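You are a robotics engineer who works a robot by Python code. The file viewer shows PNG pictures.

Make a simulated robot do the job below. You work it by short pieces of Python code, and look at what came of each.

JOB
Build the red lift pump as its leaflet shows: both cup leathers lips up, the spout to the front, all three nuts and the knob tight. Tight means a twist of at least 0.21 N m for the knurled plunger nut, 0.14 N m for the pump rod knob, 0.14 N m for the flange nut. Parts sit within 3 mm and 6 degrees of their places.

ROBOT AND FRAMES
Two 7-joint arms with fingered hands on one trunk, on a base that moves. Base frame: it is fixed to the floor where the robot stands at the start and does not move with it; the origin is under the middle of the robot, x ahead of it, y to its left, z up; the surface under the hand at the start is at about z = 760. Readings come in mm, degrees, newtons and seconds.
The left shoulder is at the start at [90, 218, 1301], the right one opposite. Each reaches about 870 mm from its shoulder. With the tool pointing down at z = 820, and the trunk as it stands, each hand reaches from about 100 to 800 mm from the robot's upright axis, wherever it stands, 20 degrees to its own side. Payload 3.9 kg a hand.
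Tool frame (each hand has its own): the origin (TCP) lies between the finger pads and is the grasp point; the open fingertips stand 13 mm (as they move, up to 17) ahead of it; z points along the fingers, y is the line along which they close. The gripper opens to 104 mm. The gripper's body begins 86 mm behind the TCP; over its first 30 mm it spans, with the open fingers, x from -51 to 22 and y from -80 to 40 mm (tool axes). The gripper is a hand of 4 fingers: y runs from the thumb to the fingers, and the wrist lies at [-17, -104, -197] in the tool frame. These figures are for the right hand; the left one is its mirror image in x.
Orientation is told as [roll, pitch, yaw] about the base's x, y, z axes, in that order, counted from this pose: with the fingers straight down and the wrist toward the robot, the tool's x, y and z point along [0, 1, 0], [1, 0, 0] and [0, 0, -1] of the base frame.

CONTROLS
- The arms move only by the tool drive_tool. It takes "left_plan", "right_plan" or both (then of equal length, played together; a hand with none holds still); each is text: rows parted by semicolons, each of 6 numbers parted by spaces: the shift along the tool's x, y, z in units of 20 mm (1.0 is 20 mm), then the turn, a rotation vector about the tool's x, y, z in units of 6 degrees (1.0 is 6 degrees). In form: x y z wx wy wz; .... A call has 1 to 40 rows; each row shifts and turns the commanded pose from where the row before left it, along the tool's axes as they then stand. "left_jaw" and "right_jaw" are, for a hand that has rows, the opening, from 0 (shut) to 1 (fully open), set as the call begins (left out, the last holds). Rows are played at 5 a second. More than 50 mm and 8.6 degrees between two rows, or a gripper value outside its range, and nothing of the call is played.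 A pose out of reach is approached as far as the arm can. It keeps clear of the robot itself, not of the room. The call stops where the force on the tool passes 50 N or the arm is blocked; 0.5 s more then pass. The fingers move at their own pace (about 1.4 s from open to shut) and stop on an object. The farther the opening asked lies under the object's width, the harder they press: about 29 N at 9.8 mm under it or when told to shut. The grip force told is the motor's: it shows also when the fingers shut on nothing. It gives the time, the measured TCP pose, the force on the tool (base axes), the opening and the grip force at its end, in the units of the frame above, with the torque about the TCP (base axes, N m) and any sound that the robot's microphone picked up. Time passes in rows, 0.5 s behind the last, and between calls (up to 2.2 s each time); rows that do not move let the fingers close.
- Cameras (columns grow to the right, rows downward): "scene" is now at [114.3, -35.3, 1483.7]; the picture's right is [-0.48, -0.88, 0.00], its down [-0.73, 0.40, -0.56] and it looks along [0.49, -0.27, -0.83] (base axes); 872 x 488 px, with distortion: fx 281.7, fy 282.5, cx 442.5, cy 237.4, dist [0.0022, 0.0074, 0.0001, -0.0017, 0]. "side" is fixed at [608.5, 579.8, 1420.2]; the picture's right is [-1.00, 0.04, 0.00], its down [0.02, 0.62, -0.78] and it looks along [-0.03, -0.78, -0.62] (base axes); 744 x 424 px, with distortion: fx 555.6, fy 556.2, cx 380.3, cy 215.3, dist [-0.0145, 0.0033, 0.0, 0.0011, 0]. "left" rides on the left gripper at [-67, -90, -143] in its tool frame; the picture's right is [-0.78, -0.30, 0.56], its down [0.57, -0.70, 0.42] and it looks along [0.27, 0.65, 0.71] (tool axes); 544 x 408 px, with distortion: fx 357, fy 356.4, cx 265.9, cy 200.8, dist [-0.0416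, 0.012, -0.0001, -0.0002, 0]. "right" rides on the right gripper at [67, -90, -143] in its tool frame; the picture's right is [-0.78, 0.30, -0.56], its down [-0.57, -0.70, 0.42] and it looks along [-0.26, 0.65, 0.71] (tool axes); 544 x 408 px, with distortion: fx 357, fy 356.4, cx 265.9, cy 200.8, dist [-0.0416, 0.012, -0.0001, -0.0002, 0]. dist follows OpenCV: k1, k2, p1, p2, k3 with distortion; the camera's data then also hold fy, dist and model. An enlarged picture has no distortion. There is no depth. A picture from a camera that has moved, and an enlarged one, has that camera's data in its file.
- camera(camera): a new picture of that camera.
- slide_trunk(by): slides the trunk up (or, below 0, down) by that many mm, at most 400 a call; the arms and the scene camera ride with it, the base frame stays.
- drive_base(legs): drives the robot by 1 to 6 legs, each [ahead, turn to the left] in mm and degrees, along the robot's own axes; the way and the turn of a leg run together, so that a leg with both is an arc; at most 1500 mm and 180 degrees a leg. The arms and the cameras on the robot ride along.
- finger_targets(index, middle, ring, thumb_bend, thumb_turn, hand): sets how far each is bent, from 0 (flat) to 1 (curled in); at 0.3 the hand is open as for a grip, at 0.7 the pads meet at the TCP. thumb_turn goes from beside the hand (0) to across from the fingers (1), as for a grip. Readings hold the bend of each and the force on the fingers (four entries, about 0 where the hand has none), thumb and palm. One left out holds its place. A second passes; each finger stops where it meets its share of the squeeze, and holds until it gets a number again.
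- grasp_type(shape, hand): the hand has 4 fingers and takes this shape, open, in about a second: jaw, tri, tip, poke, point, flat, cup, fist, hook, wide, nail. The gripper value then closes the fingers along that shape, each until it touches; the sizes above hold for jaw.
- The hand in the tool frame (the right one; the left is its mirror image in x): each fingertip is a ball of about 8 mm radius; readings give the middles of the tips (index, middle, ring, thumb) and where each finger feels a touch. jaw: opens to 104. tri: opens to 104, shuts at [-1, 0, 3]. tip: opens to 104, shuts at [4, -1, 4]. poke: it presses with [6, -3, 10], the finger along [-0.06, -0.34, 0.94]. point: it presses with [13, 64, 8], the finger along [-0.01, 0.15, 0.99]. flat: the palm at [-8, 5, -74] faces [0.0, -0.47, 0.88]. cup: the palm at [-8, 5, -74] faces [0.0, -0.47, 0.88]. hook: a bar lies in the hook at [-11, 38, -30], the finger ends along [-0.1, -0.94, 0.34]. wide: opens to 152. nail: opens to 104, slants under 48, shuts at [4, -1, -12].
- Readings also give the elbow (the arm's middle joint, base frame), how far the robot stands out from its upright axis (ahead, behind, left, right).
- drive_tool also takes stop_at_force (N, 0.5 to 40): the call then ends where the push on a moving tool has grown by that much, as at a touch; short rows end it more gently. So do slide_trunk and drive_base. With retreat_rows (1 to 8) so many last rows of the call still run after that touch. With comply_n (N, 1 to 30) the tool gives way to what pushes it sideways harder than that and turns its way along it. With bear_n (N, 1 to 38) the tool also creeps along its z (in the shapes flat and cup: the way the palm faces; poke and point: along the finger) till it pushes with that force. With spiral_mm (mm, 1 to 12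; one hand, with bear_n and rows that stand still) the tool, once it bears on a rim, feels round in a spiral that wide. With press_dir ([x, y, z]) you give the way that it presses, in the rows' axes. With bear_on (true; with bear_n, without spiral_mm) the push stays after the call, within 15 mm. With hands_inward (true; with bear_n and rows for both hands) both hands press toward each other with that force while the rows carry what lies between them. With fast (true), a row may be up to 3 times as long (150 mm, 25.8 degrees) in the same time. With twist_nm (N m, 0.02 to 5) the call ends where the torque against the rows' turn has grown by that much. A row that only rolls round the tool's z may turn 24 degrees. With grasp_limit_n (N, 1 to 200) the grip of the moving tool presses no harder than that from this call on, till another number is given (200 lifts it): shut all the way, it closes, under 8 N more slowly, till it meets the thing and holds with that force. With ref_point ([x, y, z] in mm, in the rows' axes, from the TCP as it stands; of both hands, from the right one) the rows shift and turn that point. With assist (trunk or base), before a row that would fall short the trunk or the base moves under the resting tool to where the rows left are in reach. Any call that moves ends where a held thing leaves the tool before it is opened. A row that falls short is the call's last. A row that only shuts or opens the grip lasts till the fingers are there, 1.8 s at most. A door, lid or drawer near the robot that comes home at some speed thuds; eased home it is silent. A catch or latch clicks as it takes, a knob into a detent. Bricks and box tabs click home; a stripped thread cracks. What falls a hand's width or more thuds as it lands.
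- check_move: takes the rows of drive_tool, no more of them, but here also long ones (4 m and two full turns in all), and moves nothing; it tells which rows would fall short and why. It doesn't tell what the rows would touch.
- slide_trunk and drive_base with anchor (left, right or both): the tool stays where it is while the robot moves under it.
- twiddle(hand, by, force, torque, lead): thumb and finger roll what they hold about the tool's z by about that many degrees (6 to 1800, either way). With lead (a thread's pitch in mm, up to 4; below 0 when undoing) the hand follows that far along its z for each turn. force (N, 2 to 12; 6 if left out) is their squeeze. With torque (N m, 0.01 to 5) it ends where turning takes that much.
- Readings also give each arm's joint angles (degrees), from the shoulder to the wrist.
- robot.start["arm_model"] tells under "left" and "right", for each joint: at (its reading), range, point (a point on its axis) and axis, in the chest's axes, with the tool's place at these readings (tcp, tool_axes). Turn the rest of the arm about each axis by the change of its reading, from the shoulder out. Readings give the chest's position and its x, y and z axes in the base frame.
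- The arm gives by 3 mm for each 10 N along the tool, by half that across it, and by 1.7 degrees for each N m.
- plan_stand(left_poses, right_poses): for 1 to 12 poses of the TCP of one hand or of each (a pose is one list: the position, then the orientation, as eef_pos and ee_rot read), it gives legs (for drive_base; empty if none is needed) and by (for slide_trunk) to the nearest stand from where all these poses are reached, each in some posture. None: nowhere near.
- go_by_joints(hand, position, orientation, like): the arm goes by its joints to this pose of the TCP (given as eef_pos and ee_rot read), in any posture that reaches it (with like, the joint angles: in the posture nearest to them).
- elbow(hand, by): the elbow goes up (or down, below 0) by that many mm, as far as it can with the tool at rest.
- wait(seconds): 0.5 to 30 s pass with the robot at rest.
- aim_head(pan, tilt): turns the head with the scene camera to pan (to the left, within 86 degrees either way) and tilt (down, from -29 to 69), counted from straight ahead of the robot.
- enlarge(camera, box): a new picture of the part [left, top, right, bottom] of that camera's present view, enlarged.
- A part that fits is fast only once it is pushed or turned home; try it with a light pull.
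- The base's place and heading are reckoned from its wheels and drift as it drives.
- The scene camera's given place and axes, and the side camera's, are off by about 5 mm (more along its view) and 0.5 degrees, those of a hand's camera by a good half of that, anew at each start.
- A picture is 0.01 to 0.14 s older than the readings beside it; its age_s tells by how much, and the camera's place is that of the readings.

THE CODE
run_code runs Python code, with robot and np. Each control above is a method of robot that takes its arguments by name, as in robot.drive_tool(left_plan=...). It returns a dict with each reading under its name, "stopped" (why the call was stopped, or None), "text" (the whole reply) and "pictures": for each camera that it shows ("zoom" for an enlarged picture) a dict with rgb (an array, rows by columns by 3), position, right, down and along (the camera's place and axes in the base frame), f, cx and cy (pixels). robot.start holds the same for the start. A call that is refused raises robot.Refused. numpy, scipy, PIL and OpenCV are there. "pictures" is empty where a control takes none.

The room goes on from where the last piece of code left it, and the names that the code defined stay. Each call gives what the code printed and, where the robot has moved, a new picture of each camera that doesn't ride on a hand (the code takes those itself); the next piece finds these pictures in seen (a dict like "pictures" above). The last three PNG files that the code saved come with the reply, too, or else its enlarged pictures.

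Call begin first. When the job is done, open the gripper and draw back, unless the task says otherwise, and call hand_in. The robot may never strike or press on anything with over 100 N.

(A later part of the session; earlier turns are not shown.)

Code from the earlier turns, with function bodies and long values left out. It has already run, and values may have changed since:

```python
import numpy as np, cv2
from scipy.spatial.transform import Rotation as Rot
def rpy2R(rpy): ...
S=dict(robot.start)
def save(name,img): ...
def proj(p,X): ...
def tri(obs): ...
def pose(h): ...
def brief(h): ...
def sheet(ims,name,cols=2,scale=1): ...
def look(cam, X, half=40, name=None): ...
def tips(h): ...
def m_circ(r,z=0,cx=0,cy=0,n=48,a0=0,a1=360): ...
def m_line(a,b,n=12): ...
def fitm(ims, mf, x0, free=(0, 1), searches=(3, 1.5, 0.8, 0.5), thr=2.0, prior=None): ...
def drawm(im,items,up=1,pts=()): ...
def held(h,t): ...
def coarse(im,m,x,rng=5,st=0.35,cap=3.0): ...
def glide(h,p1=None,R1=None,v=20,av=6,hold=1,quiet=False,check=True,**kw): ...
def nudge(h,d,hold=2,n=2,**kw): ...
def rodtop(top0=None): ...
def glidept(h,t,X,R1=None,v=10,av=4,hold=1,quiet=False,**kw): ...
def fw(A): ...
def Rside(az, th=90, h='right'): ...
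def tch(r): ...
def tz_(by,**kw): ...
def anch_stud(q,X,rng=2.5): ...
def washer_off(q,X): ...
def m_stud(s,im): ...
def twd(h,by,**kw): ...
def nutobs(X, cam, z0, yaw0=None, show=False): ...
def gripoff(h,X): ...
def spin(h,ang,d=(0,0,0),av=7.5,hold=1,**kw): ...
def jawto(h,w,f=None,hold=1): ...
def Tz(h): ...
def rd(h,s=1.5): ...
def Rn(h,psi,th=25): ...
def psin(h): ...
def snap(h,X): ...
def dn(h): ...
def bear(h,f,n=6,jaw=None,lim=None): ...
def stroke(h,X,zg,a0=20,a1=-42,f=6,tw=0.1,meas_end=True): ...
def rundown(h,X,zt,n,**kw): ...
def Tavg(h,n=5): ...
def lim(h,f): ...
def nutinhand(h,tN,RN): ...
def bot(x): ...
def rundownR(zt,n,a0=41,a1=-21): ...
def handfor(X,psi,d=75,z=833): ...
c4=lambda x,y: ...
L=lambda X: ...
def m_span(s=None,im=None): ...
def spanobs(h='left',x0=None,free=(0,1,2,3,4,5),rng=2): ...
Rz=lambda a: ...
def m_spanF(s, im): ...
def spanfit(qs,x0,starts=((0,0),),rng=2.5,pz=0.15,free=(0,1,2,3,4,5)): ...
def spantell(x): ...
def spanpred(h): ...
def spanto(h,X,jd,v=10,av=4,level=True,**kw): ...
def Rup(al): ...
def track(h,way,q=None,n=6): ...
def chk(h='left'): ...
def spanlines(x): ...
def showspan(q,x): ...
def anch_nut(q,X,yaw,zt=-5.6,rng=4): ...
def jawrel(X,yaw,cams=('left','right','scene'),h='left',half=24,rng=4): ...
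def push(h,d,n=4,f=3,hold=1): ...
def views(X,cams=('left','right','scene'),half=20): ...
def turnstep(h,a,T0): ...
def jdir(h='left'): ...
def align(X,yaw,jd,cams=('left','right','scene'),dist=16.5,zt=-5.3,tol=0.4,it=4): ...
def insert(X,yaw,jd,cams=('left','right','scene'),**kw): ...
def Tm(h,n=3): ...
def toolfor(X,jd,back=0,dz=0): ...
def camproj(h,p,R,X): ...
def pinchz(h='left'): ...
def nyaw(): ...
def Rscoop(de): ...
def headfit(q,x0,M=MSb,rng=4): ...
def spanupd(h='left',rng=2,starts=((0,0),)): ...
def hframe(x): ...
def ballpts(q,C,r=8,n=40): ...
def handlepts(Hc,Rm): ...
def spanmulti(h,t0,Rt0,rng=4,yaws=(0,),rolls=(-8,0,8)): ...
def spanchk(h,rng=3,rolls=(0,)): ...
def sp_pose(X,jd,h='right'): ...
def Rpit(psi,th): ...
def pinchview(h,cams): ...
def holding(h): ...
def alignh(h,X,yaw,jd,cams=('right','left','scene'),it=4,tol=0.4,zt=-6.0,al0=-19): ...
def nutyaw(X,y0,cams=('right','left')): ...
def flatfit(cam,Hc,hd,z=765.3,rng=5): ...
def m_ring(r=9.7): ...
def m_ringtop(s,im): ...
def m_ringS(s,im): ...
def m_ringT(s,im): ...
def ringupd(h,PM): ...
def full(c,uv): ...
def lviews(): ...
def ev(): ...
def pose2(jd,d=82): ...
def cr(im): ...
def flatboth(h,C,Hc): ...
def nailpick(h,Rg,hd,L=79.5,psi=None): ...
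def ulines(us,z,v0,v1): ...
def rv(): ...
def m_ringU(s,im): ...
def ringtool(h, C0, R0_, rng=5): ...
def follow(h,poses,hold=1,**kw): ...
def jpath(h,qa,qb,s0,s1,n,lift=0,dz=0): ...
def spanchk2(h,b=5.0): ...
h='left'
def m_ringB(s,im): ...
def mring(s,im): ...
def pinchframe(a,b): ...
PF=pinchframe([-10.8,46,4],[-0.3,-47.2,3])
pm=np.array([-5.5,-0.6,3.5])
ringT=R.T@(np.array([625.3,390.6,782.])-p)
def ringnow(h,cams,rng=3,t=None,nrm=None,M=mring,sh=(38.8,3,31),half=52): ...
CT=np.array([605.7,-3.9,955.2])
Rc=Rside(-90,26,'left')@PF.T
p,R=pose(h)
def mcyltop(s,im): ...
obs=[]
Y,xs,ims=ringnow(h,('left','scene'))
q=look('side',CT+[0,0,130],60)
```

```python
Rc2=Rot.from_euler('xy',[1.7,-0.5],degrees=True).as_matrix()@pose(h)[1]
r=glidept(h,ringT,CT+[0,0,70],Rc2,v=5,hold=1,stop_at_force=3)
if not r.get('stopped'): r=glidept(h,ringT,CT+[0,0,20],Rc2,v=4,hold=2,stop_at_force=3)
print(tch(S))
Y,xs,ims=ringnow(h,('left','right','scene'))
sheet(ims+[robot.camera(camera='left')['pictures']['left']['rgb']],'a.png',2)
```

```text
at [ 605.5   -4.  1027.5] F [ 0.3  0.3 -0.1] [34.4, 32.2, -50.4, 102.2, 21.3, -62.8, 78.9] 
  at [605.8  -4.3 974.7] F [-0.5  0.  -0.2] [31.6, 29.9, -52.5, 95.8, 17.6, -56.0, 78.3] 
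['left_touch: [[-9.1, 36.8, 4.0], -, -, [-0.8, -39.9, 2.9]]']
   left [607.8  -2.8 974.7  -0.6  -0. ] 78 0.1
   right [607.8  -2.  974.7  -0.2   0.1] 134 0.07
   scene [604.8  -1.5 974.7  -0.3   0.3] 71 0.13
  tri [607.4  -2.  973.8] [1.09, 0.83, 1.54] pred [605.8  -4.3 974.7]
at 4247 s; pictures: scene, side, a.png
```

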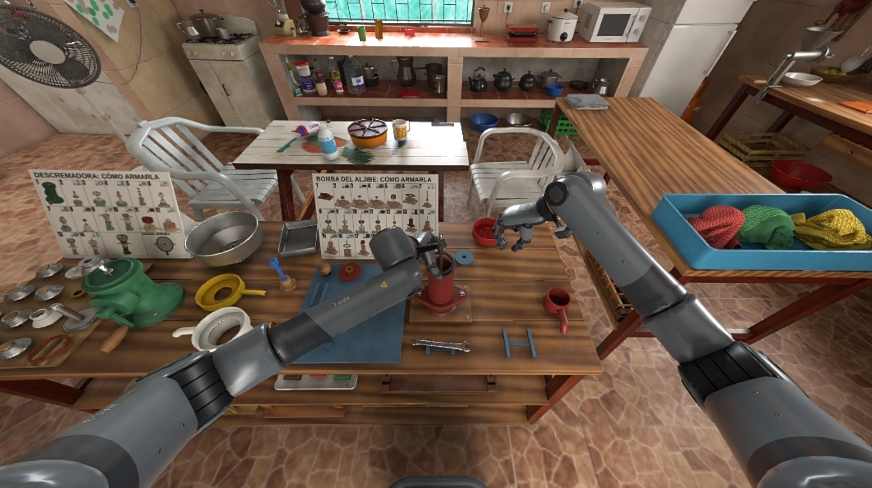

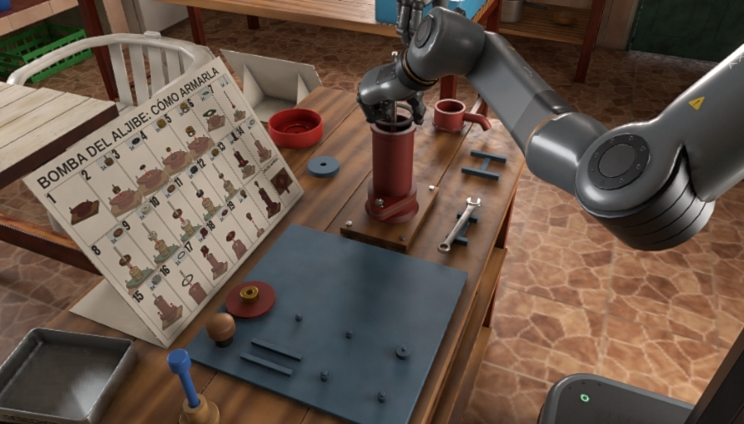

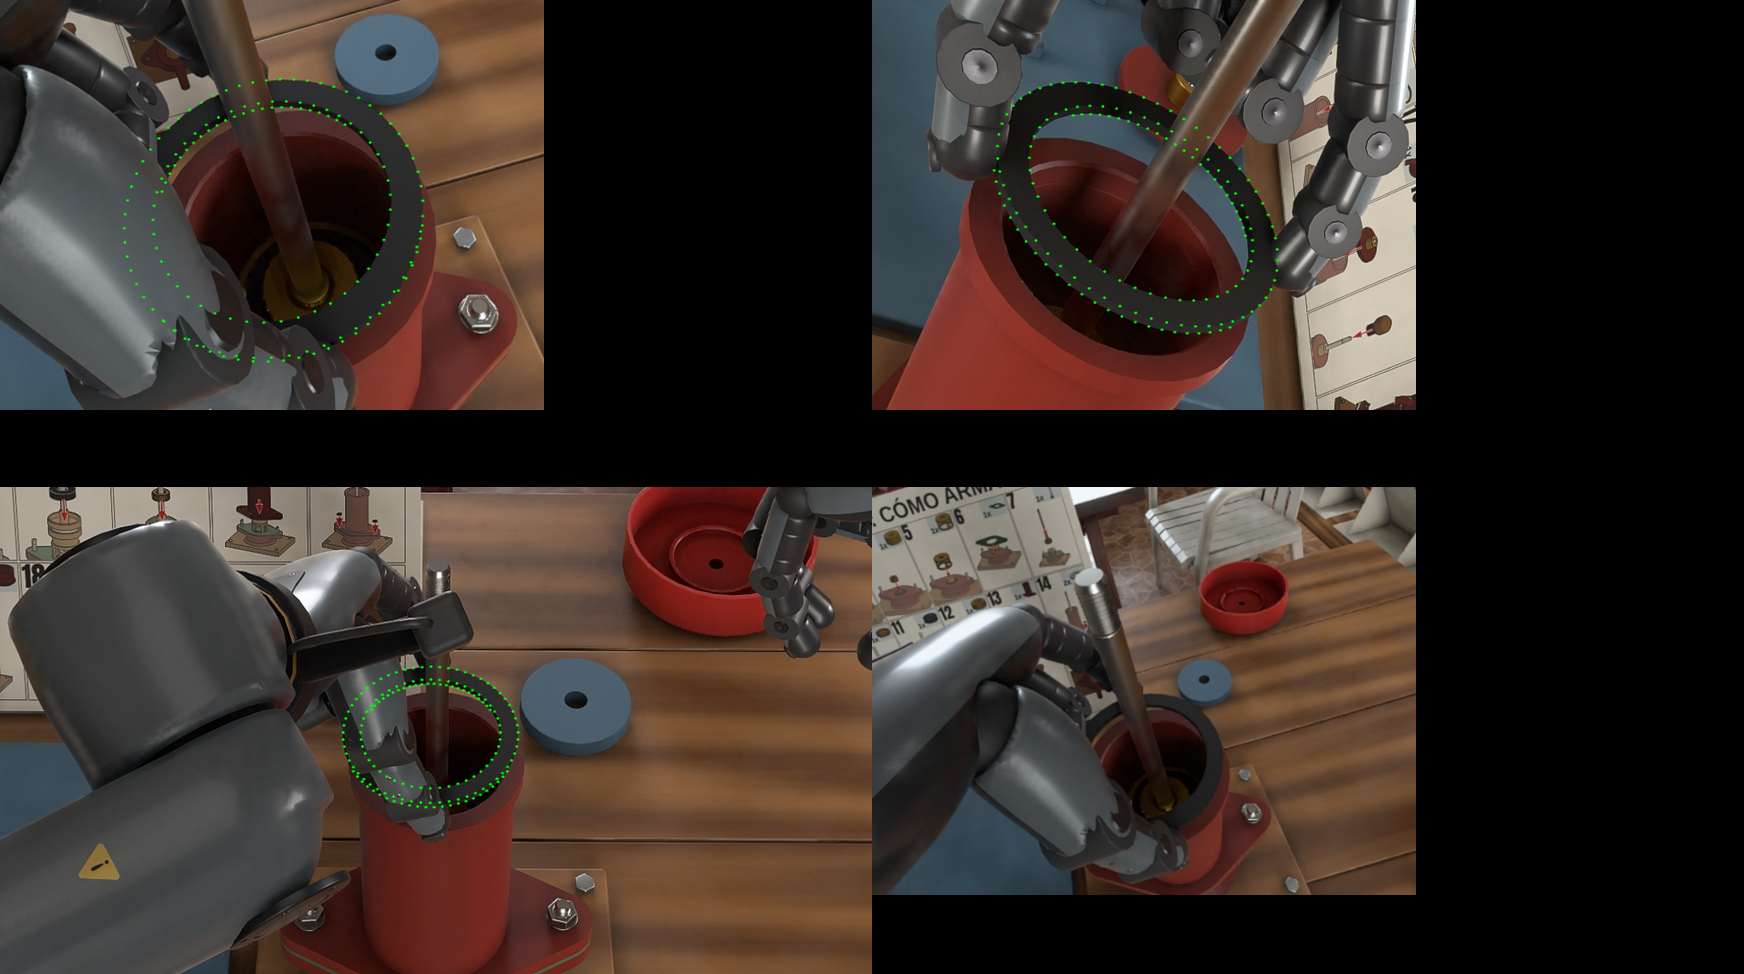

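```python
def mcyl2(s,im):
    v=im['position']-CT;a=np.degrees(np.arctan2(v[1],v[0]));b=np.degrees(np.arccos(36/np.hypot(v[0],v[1])));o=[m_circ(39.4,n=40,a0=a-100,a1=a+100),m_circ(39.75,-8,n=30,a0=a-75,a1=a+75)]
    if mcyl2.full: o+=[m_circ(31.6,n=30),m_circ(39.4,n=20,a0=a+105,a1=a+255)]
    for sg in (1,-1):
        c=np.radians(a+sg*b);o.append(m_line([36*np.cos(c),36*np.sin(c),-22],[36*np.cos(c),36*np.sin(c),-60],14))
    return np.vstack(o)
mcyl2.full=False
def anch_cyl(q,rng=4):
    x,n,m=fitm([q],mcyl2,coarse(q,mcyl2,np.r_[CT,0,0,0],rng,st=0.25),searches=(1.0,.7,.4,.3))
    q2=dict(q);q2['position']=q['position']+(CT-x[:3]);q2['fit']=((x[:3]-CT).round(1),n,m);return q2
def relcyl(X,M,sh,cams,rv=(0,0,0),rng=3,half=55,free=(0,1,3,4),cen=None):
    obs=[];ims=[];xs=[];M.at=X
    for c in cams:
        q=anch_cyl(look(c,(X+CT)/2+[0,0,-8] if cen is None else cen,half))
        x,n,m=fitm([q],M,coarse(q,M,np.r_[X,rv,sh],rng,st=0.25),free=free,searches=(1.2,.8,.5,.35));print('  ',c,q['fit'],(x[:3]-CT).round(1),x[3:6].round(1),n,m)
        obs.append((q,proj(q,x[:3])));ims.append(drawm(q,[(M,x),(mcyl2,np.r_[CT,0,0,0])]));xs.append(x)
    Y,e=tri(obs);print('  rel. to cylinder top',(Y-CT).round(2),e);return Y-CT,xs,ims
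nudge(h,[0,-2.4,-8],hold=2,n=5)
d,xs,ims=relcyl(held(h,ringT)+[0,2.4,0],mring,(38.8,3,31),('right','scene','left'))
sheet(ims,'a.png',2)
```

```text
right (array([ 1.8, -1. ,  0. ]), 48, 0.13) [ 1.1  0.8 11.2] [-0.1  0.   0. ] 125 0.08
   scene (array([-1.2, -0.4,  0. ]), 36, 0.2) [ 1.4  0.4 11.2] [-0.4  0.2  0. ] 76 0.1
   left (array([ 4.8, -3. ,  0. ]), 21, 0.13) [-1.7  1.4 11.2] [-0.5 -0.3  0. ] 83 0.08
  rel. to cylinder top [ 0.31  0.82 11.07] [0.84, 1.05, 1.84]
at 4248 s; pictures: scene, side, a.png
```

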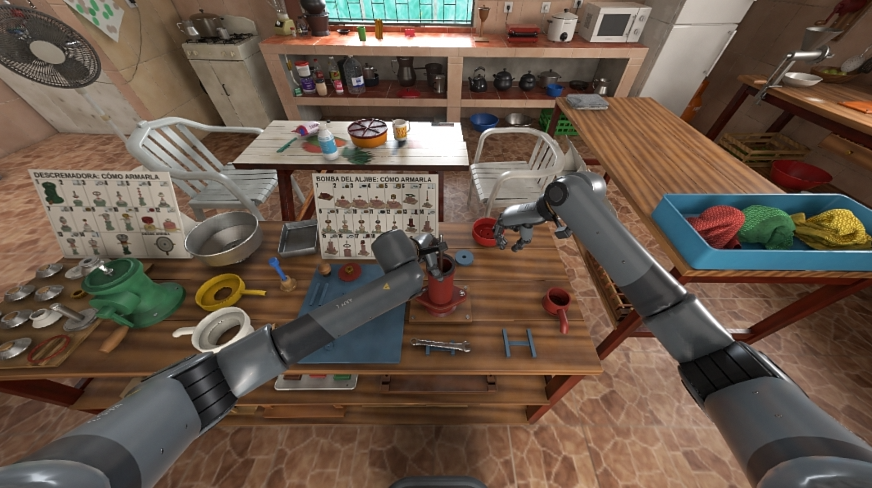

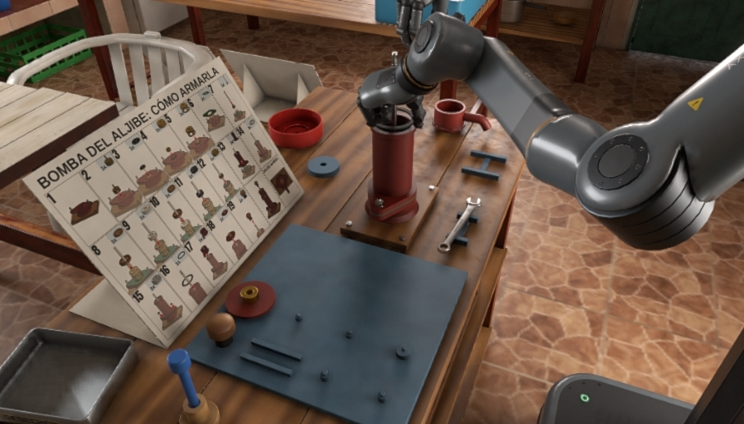

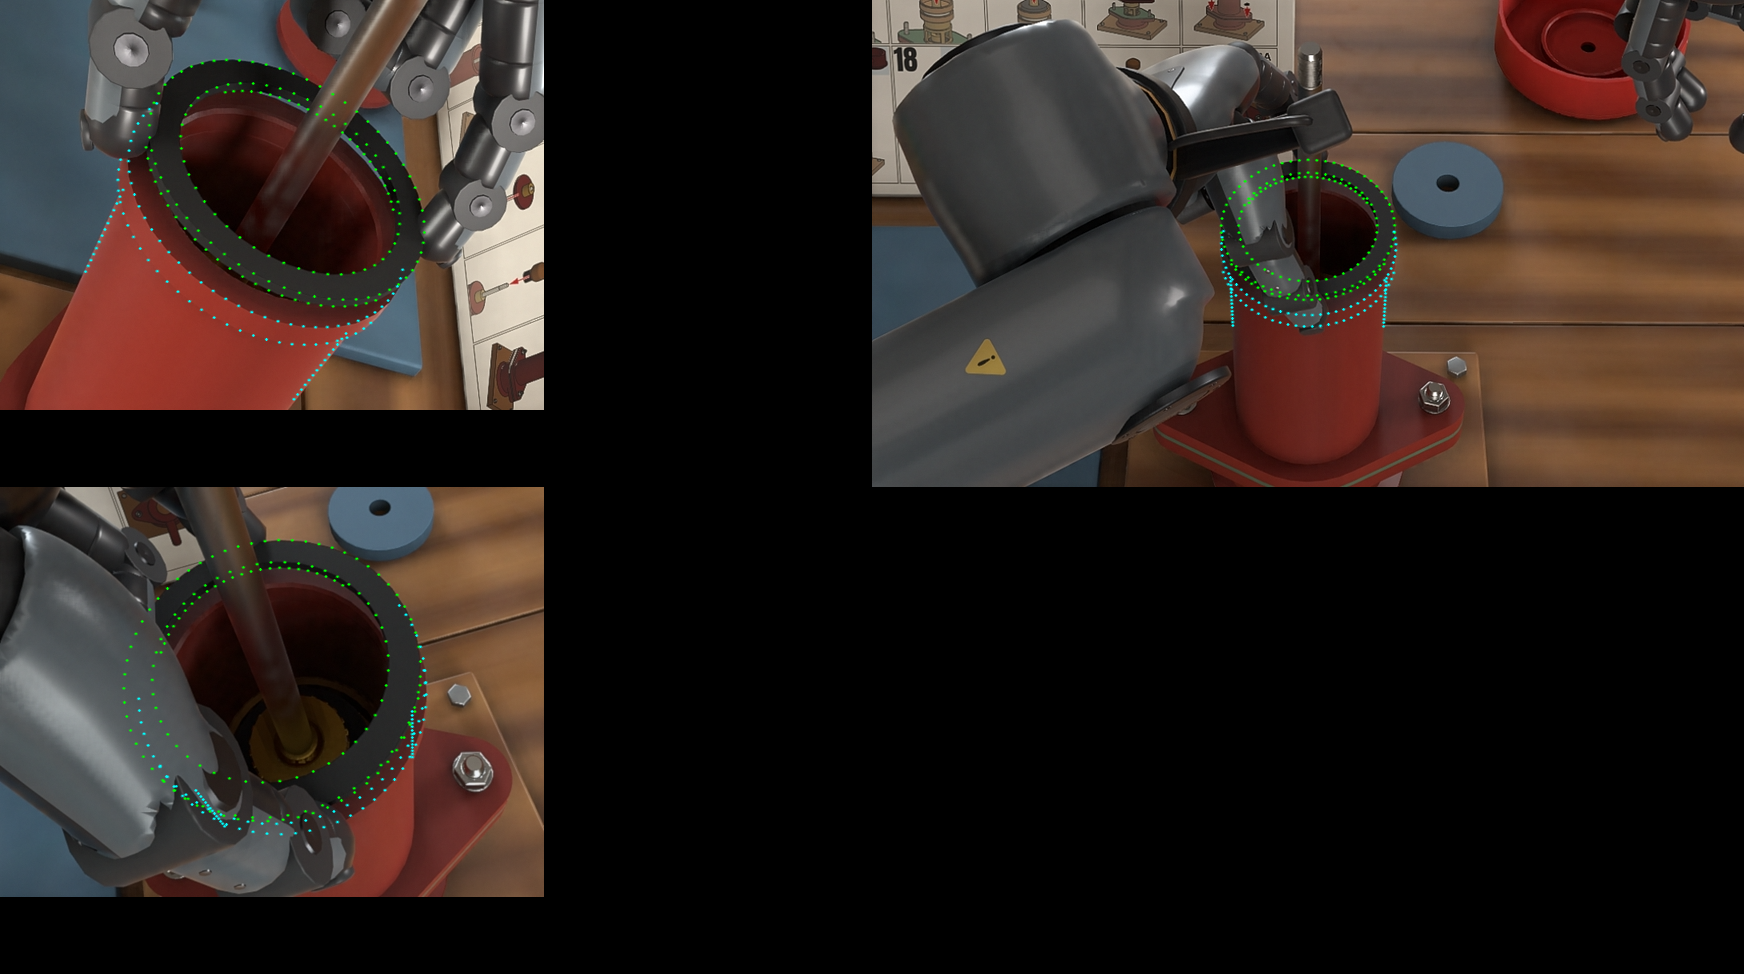

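```python
nudge(h,[-1.0,-0.5,-1.5],hold=2,n=3)
d,xs,ims=relcyl(CT+[0,0,9.5],mring,(38.8,3,31),('right','scene'))
r=tz_(-6,stop_at_force=1.5);brief(h);print(tch(S))
d,xs,ims=relcyl(CT+[d[0],d[1],4.5],mring,(38.8,3,31),('right','scene'))
sheet(ims,'a.png',2)
```

```text
right (array([ 2. , -0.9,  0. ]), 45, 0.14) [-0.8  0.4  9.5] [-0.1  0.   0. ] 123 0.09
   scene (array([ 4.1, -0.5,  0. ]), 21, 0.31) [-3.4  0.1  9.5] [-1.1  0.1  0. ] 44 0.14
  rel. to cylinder top [-1.53  0.32  8.73] [1.03, 1.03]
left p [607.9   1.8 963.5] rpy [-24.5   1.6   5.5] F [ 1.2  4.9 16.1] T [-0.16  0.31 -0.15] w 61.9 gf 2.1 ff [0.0, 0.1, 0.0, 0.0, 0.1, 0.1] stop: None
[]
   right (array([ 1.6, -0.9,  0. ]), 49, 0.17) [-0.9 -2.3  4.5] [-0.6  0.3  0. ] 62 0.11
   scene (array([-1.1, -0.3,  0. ]), 36, 0.18) [-2.1  0.8  4.5] [-2.3 -0.7  0. ] 47 0.13
  rel. to cylinder top [0.39 0.84 1.41] [0.08, 0.08]
at 4251 s; pictures: scene, side, a.png
```

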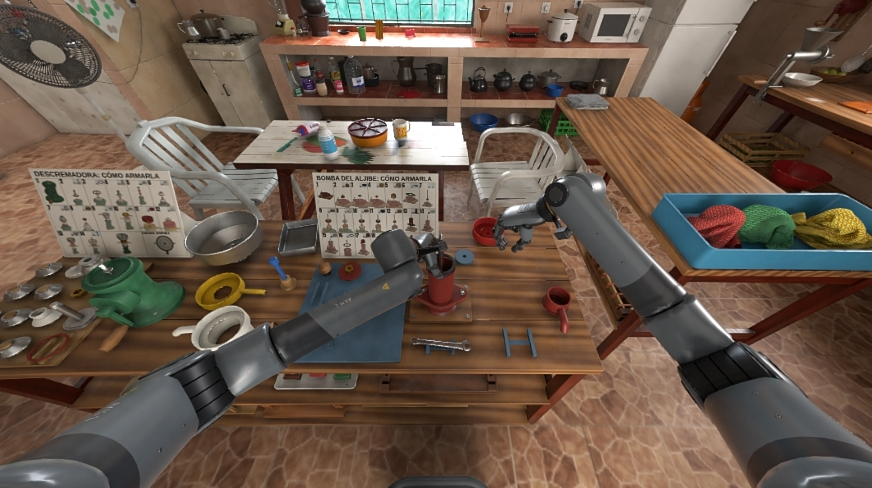

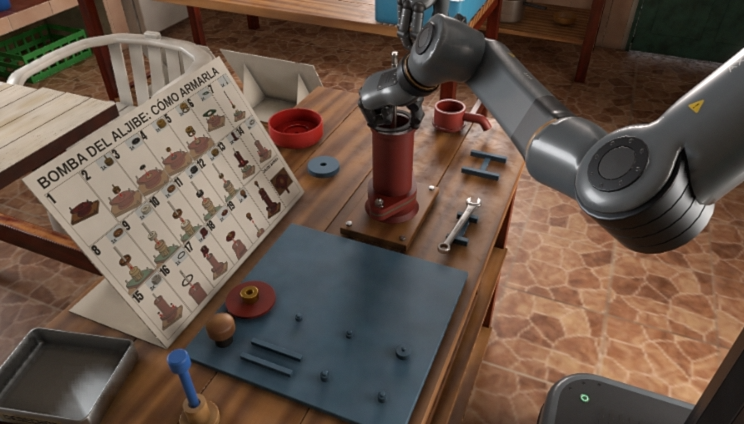

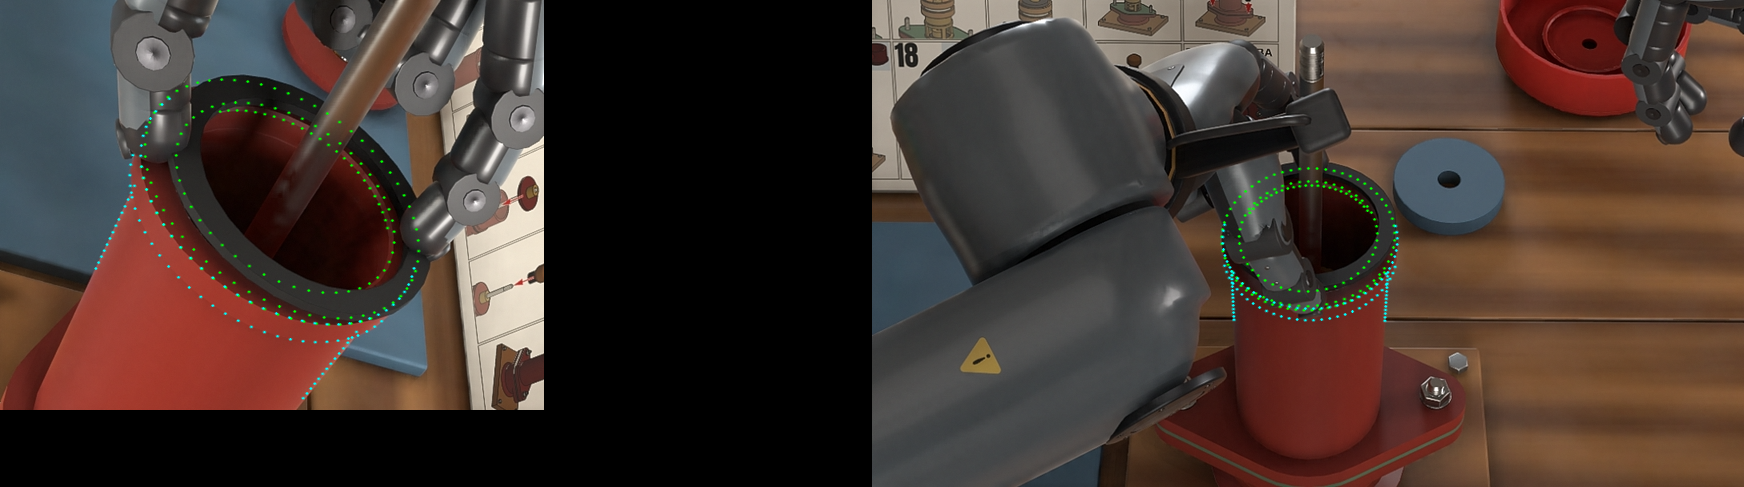

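```python
tz_(14);brief(h)
jawto(h,0.9,hold=4);brief(h)
d,xs,ims=relcyl(CT+[7,0,3],mring,(38.8,3,31),('right','scene'),rng=6)
sheet(ims,'a.png',2)
```

```text
left p [605.8   1.2 971.5] rpy [-24.3   1.3   5.6] F [-0.4  0.4 -0.4] T [-0.02  0.    0.  ] w 61.0 gf 0.6 ff [0.9, 0.1, 0.1, 0.0, 0.8, 0.0] stop: None
left p [606.    1.5 971.7] rpy [-24.3   1.3   5.6] F [ 0.2  0.5 -0.4] T [-0.02  0.01  0.01] w 92.3 gf 0.0 ff [0.0, 0.0, 0.0, 0.0, 0.0, 0.1] stop: None
   right (array([1.5, 0.7, 0. ]), 55, 0.1) [ 4.  -0.8  3. ] [ 0.4 -0.1  0. ] 120 0.08
   scene (array([ 3.5, -1.3,  0. ]), 25, 0.25) [-0.3 -0.3  3. ] [1.6 0.7 0. ] 66 0.13
  rel. to cylinder top [3.36 0.06 0.76] [1.54, 1.54]
at 4254 s; pictures: scene, side, a.png
```

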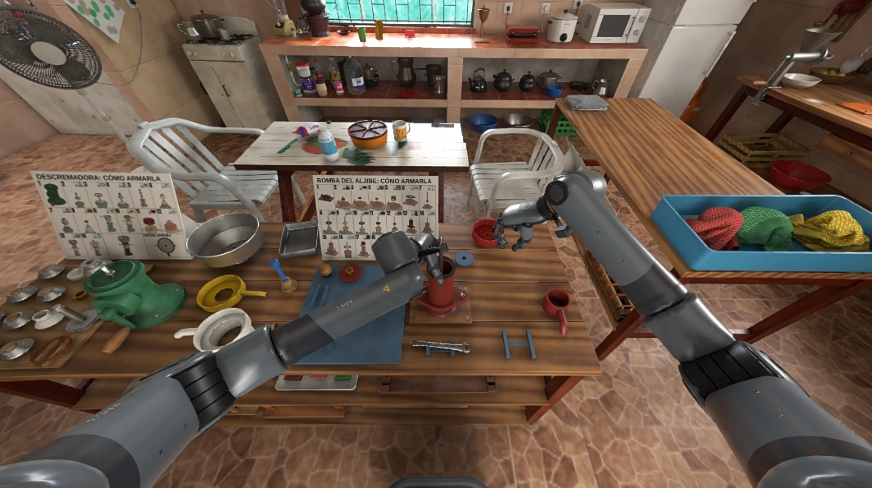

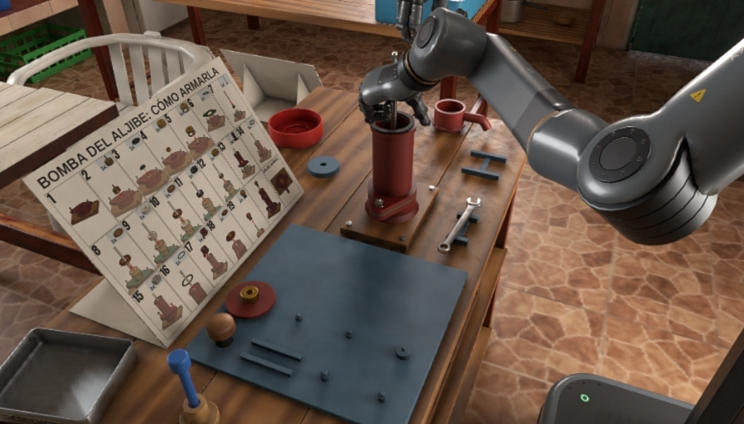

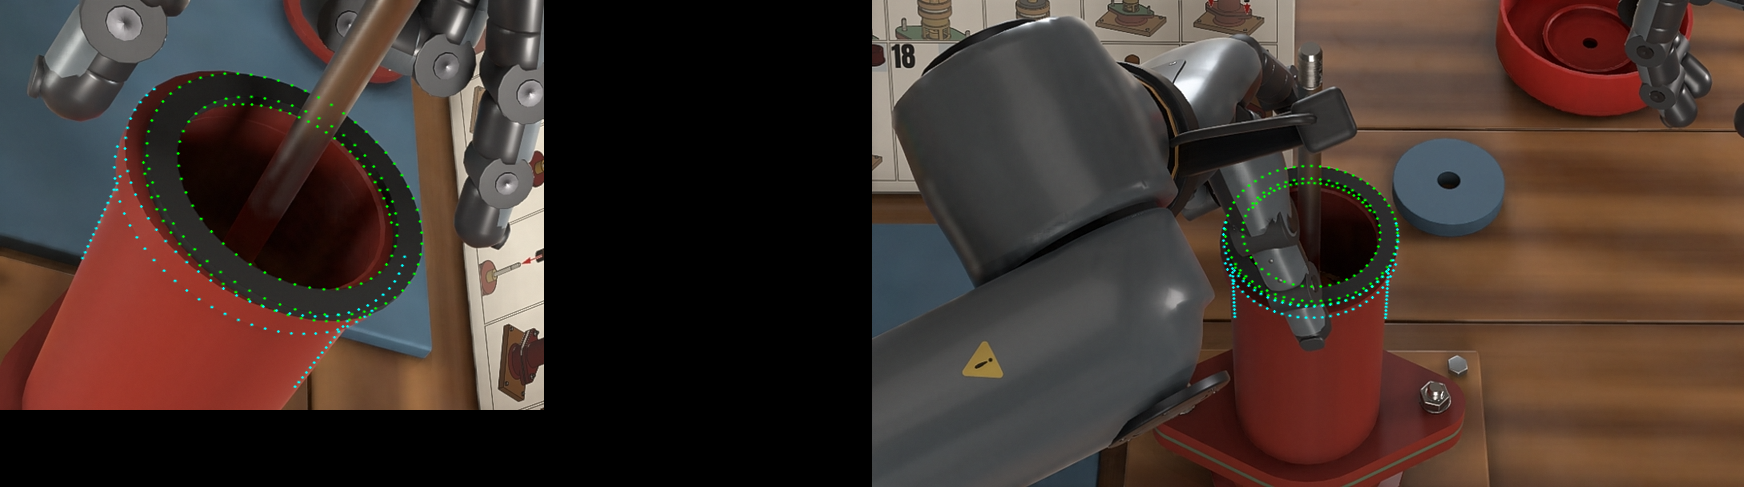

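```python
t=tips(h)[[0,3]];print(t.round(1))
p,R=pose(h)
Rc3=Rside(-90,26,'left')@PF.T
glidept(h,pm,CT+[0.5,0,2.5],Rc3,v=3,av=1,hold=2,stop_at_force=2);t=tips(h)[[0,3]];print(t.round(1))
jawto(h,0.82,hold=3);t=tips(h)[[0,3]];print(t.round(1),S['left_gripper_width'])
d,xs,ims=relcyl(CT+[4,0,3],mring,(38.8,3,31),('right',) *1+('scene',),rng=3)
sheet(ims,'a.png',2)
```

```text
[[660.4  -6.  971.9]
 [551.4  -5.9 970.4]]
  at [606.5  -4.6 956.8] F [-0.5 -0.3 -0.2] [30.7, 29.2, -53.4, 92.8, 17.3, -52.3, 79.0] 
[[660.9  -5.3 956.9]
 [551.9  -5.7 957.3]]
[[656.8  -5.2 955.8]
 [555.3  -4.6 957.6]] 88.6
   right (array([1.5, 0.7, 0. ]), 52, 0.13) [ 3.6 -0.7  3. ] [ 0.4 -0.1  0. ] 129 0.08
   scene (array([ 4.8, -0.2,  0. ]), 29, 0.19) [ 8.  -2.3  3. ] [-3.2  1.1  0. ] 28 0.2
  rel. to cylinder top [ 3.68 -2.63  6.18] [1.42, 1.42]
at 4257 s; pictures: scene, side, a.png
```

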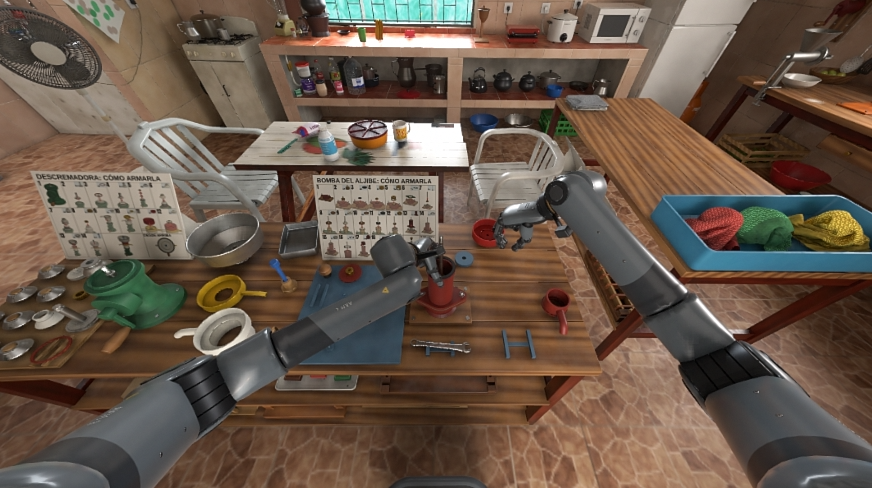

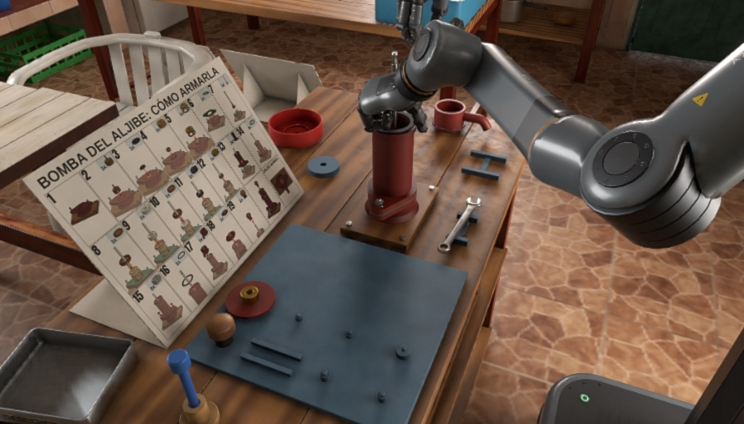

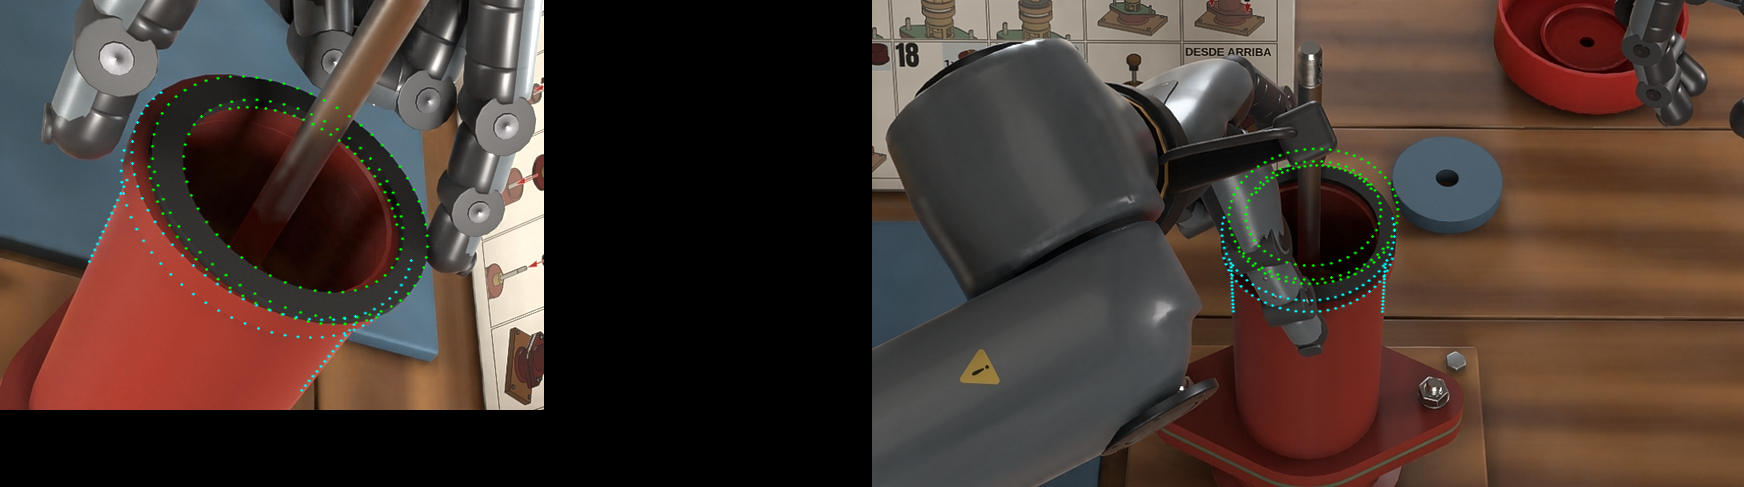

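```python
def ring1(X0,rng=3):
    mring.at=CT;q=anch_cyl(look('right',CT+[0,0,-6],52))
    x,n,m=fitm([q],mring,coarse(q,mring,np.r_[CT+X0,0,0,0,38.8,3,31],rng,st=0.25),free=(0,1),searches=(1.2,.8,.5,.35));print(q['fit'],(x[:3]-CT).round(2),n,m)
    return x[:3]-CT,drawm(q,[(mring,x),(mcyl2,np.r_[CT,0,0,0])])
r=push(h,[-3.3,0,0],n=6,f=1.5,hold=2);print(tips(h)[[0,3]].round(1))
d,im=ring1(np.array([1,0,3.]));save('a.png',im)
```

```text
left p [602.9   2.7 957.9] rpy [-25.7   2.4   5.8] F [ 0.1 -0.4 -0.1] T [ 0.03 -0.03  0.01] w 88.3 gf 0.0 ff [0.0, 0.0, 0.1, 0.1, 0.0, 0.0] stop: None
[[653.1  -4.4 955.1]
 [551.7  -3.5 957.8]]
(array([1.5, 0.8, 0. ]), 50, 0.14) [ 1.82 -1.22  3.  ] 103 0.12
at 4259 s; pictures: scene, side, a.png
```

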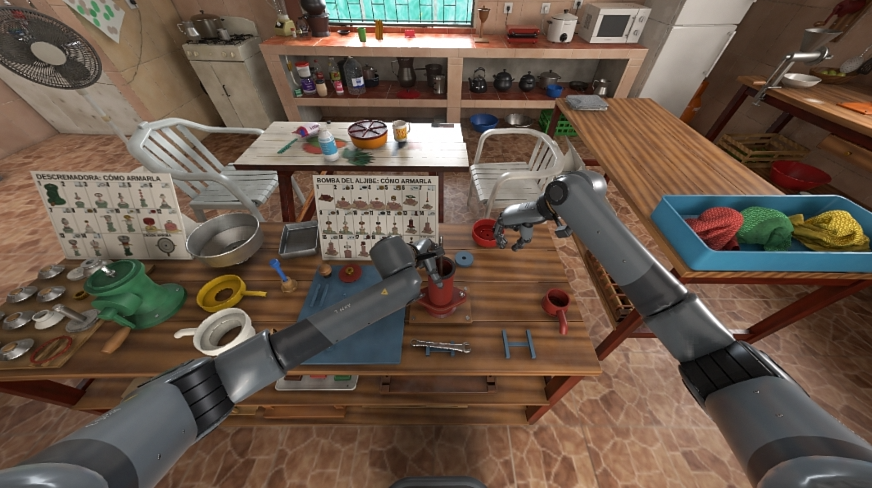

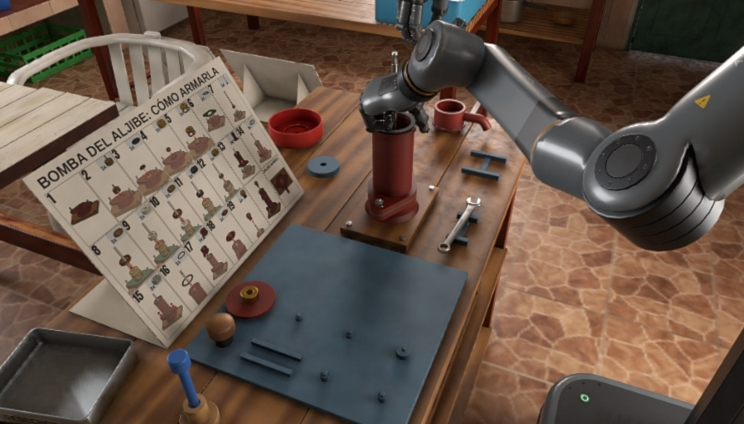

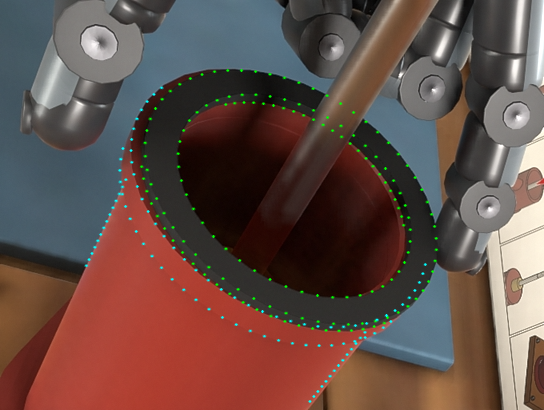

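```python
nudge(h,[3.5,0,1.3],hold=1)
p,R=pose(h);tc_=R.T@(CT-p)
glidept(h,tc_,CT,Rz(-32)@R,v=3,av=3,hold=2,stop_at_force=2)
t=tips(h)[[0,3]];print((t-CT).round(1),np.hypot(*(t-CT)[:,:2].T))
d,im=ring1(d);print(d)
e=fw(-32);gap=np.hypot(*(t[0]-CT)[:2])-47.0
r=push(h,-e*gap,n=6,f=1.5,hold=2);print((tips(h)[[0,3]]-CT).round(1))
d,im=ring1(np.array([0.5,-0.5,3.]));save('a.png',im)
```

```text
at [605.5  -3.8 954.6] F [-0.3  0.2  0. ] [44.8, 36.2, -60.1, 85.1, 62.9, -39.9, 32.3] 
[[ 42.9 -26.9   1.8]
 [-42.9  27.3   4.3]] [50.58 50.91]
(array([1.6, 0.7, 0. ]), 46, 0.13) [ 1.84 -1.17  3.  ] 109 0.11
[ 1.84 -1.17  3.  ]
left p [606.5   2.6 959.8] rpy [-25.8   2.3 -26. ] F [-0.3  0.1  0.3] T [ 0.   -0.03 -0.03] w 88.3 gf 0.0 ff [0.0, 0.0, 0.0, 0.0, 0.0, 0.0] stop: None
[[ 39.7 -26.    1.9]
 [-46.1  28.2   4.4]]
(array([1.7, 0.7, 0. ]), 55, 0.15) [ 0.82 -0.69  3.  ] 109 0.12
at 4265 s; pictures: scene, side, a.png
```

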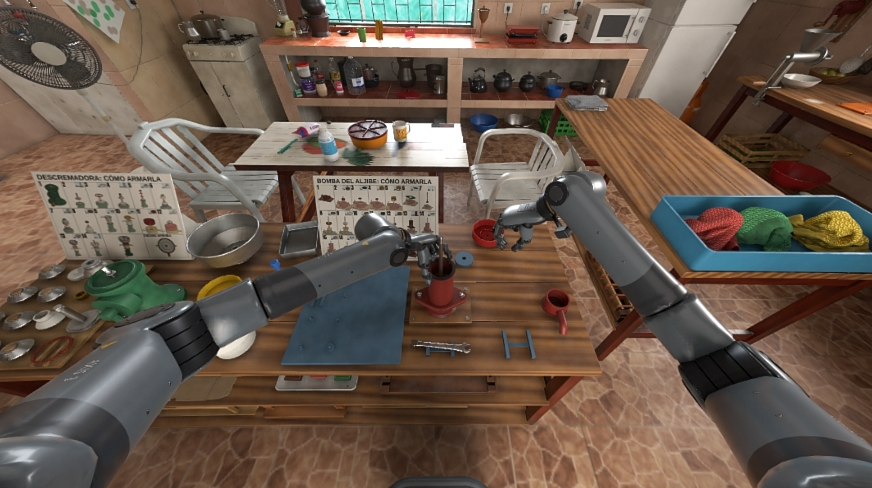

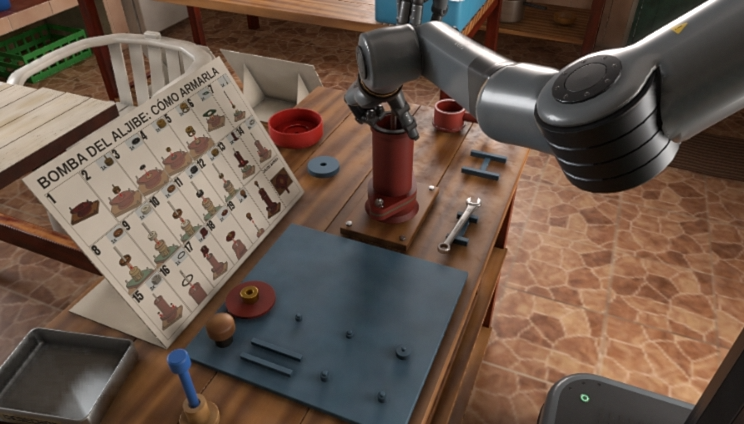

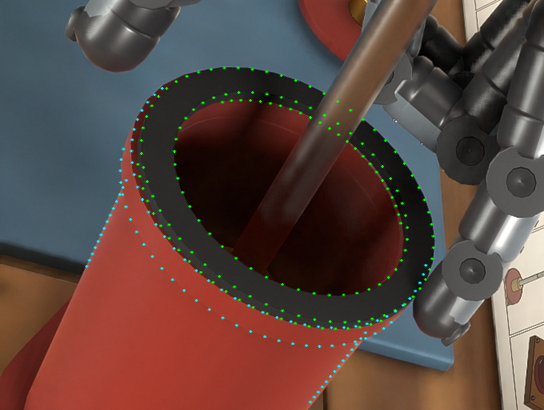

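```python
r=push(h,-fw(-35)*1.1+[0,0,0.4],n=4,f=1.5,hold=2);print((tips(h)[[0,3]]-CT).round(1))
d,im=ring1(np.array([0.3,-0.3,3.]))
nudge(h,fw(-32)*3,hold=1)
jawto(h,0.97,hold=3)
p,R=pose(h);glide(h,p+[0,0,22],v=5,hold=0,stop_at_force=3)
p,R=pose(h);glide(h,p+fw(58)*110+[0,0,20],v=10,hold=1,stop_at_force=3)
mcyl2.full=False
d,xs,ims=relcyl(CT+[0,0,3],mring,(38.8,3,31),('right','scene','left'),rng=2,free=(0,1))
sheet(ims,'a.png',2)
```

```text
left p [606.6   6.  960.6] rpy [-25.8   2.3 -26. ] F [-0.  -0.2 -0.6] T [-0.01 -0.04  0.01] w 88.3 gf 0.0 ff [0.0, 0.1, 0.0, 0.0, 0.1, 0.0] stop: None
[[ 39.9 -22.6   2.7]
 [-45.9  31.6   5.2]]
(array([1.6, 0.7, 0. ]), 55, 0.15) [-0.13 -0.27  3.  ] 88 0.17
left p [608.1   2.6 981.8] rpy [-25.8   2.3 -26. ] F [-0.6 -0.2 -1. ] T [ 0.    0.02 -0.01] w 95.7 gf 0.1 ff [0.0, 0.0, 0.0, 0.1, 0.0, 0.0] stop: None
left p [ 667.1   96.6 1002.1] rpy [-25.8   2.3 -26. ] F [0.4 0.2 0.6] T [-0.01  0.01 -0.02] w 95.7 gf 0.0 ff [0.0, 0.1, 0.1, 0.1, 0.0, 0.0] stop: None
   right (array([1.6, 0.6, 0. ]), 49, 0.15) [-0.  -0.3  3. ] [0. 0. 0.] 94 0.16
   scene (array([ 5. , -0.4,  0. ]), 28, 0.13) [-3.6 -0.3  3. ] [0. 0. 0.] 43 0.12
   left (array([-0.6, -0.5,  0. ]), 49, 0.14) [-0.3 -1.   3. ] [0. 0. 0.] 129 0.07
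  rel. to cylinder top [-0.83 -0.59  2.35] [1.1, 1.77, 0.9]
at 4281 s; pictures: scene, side, a.png
```

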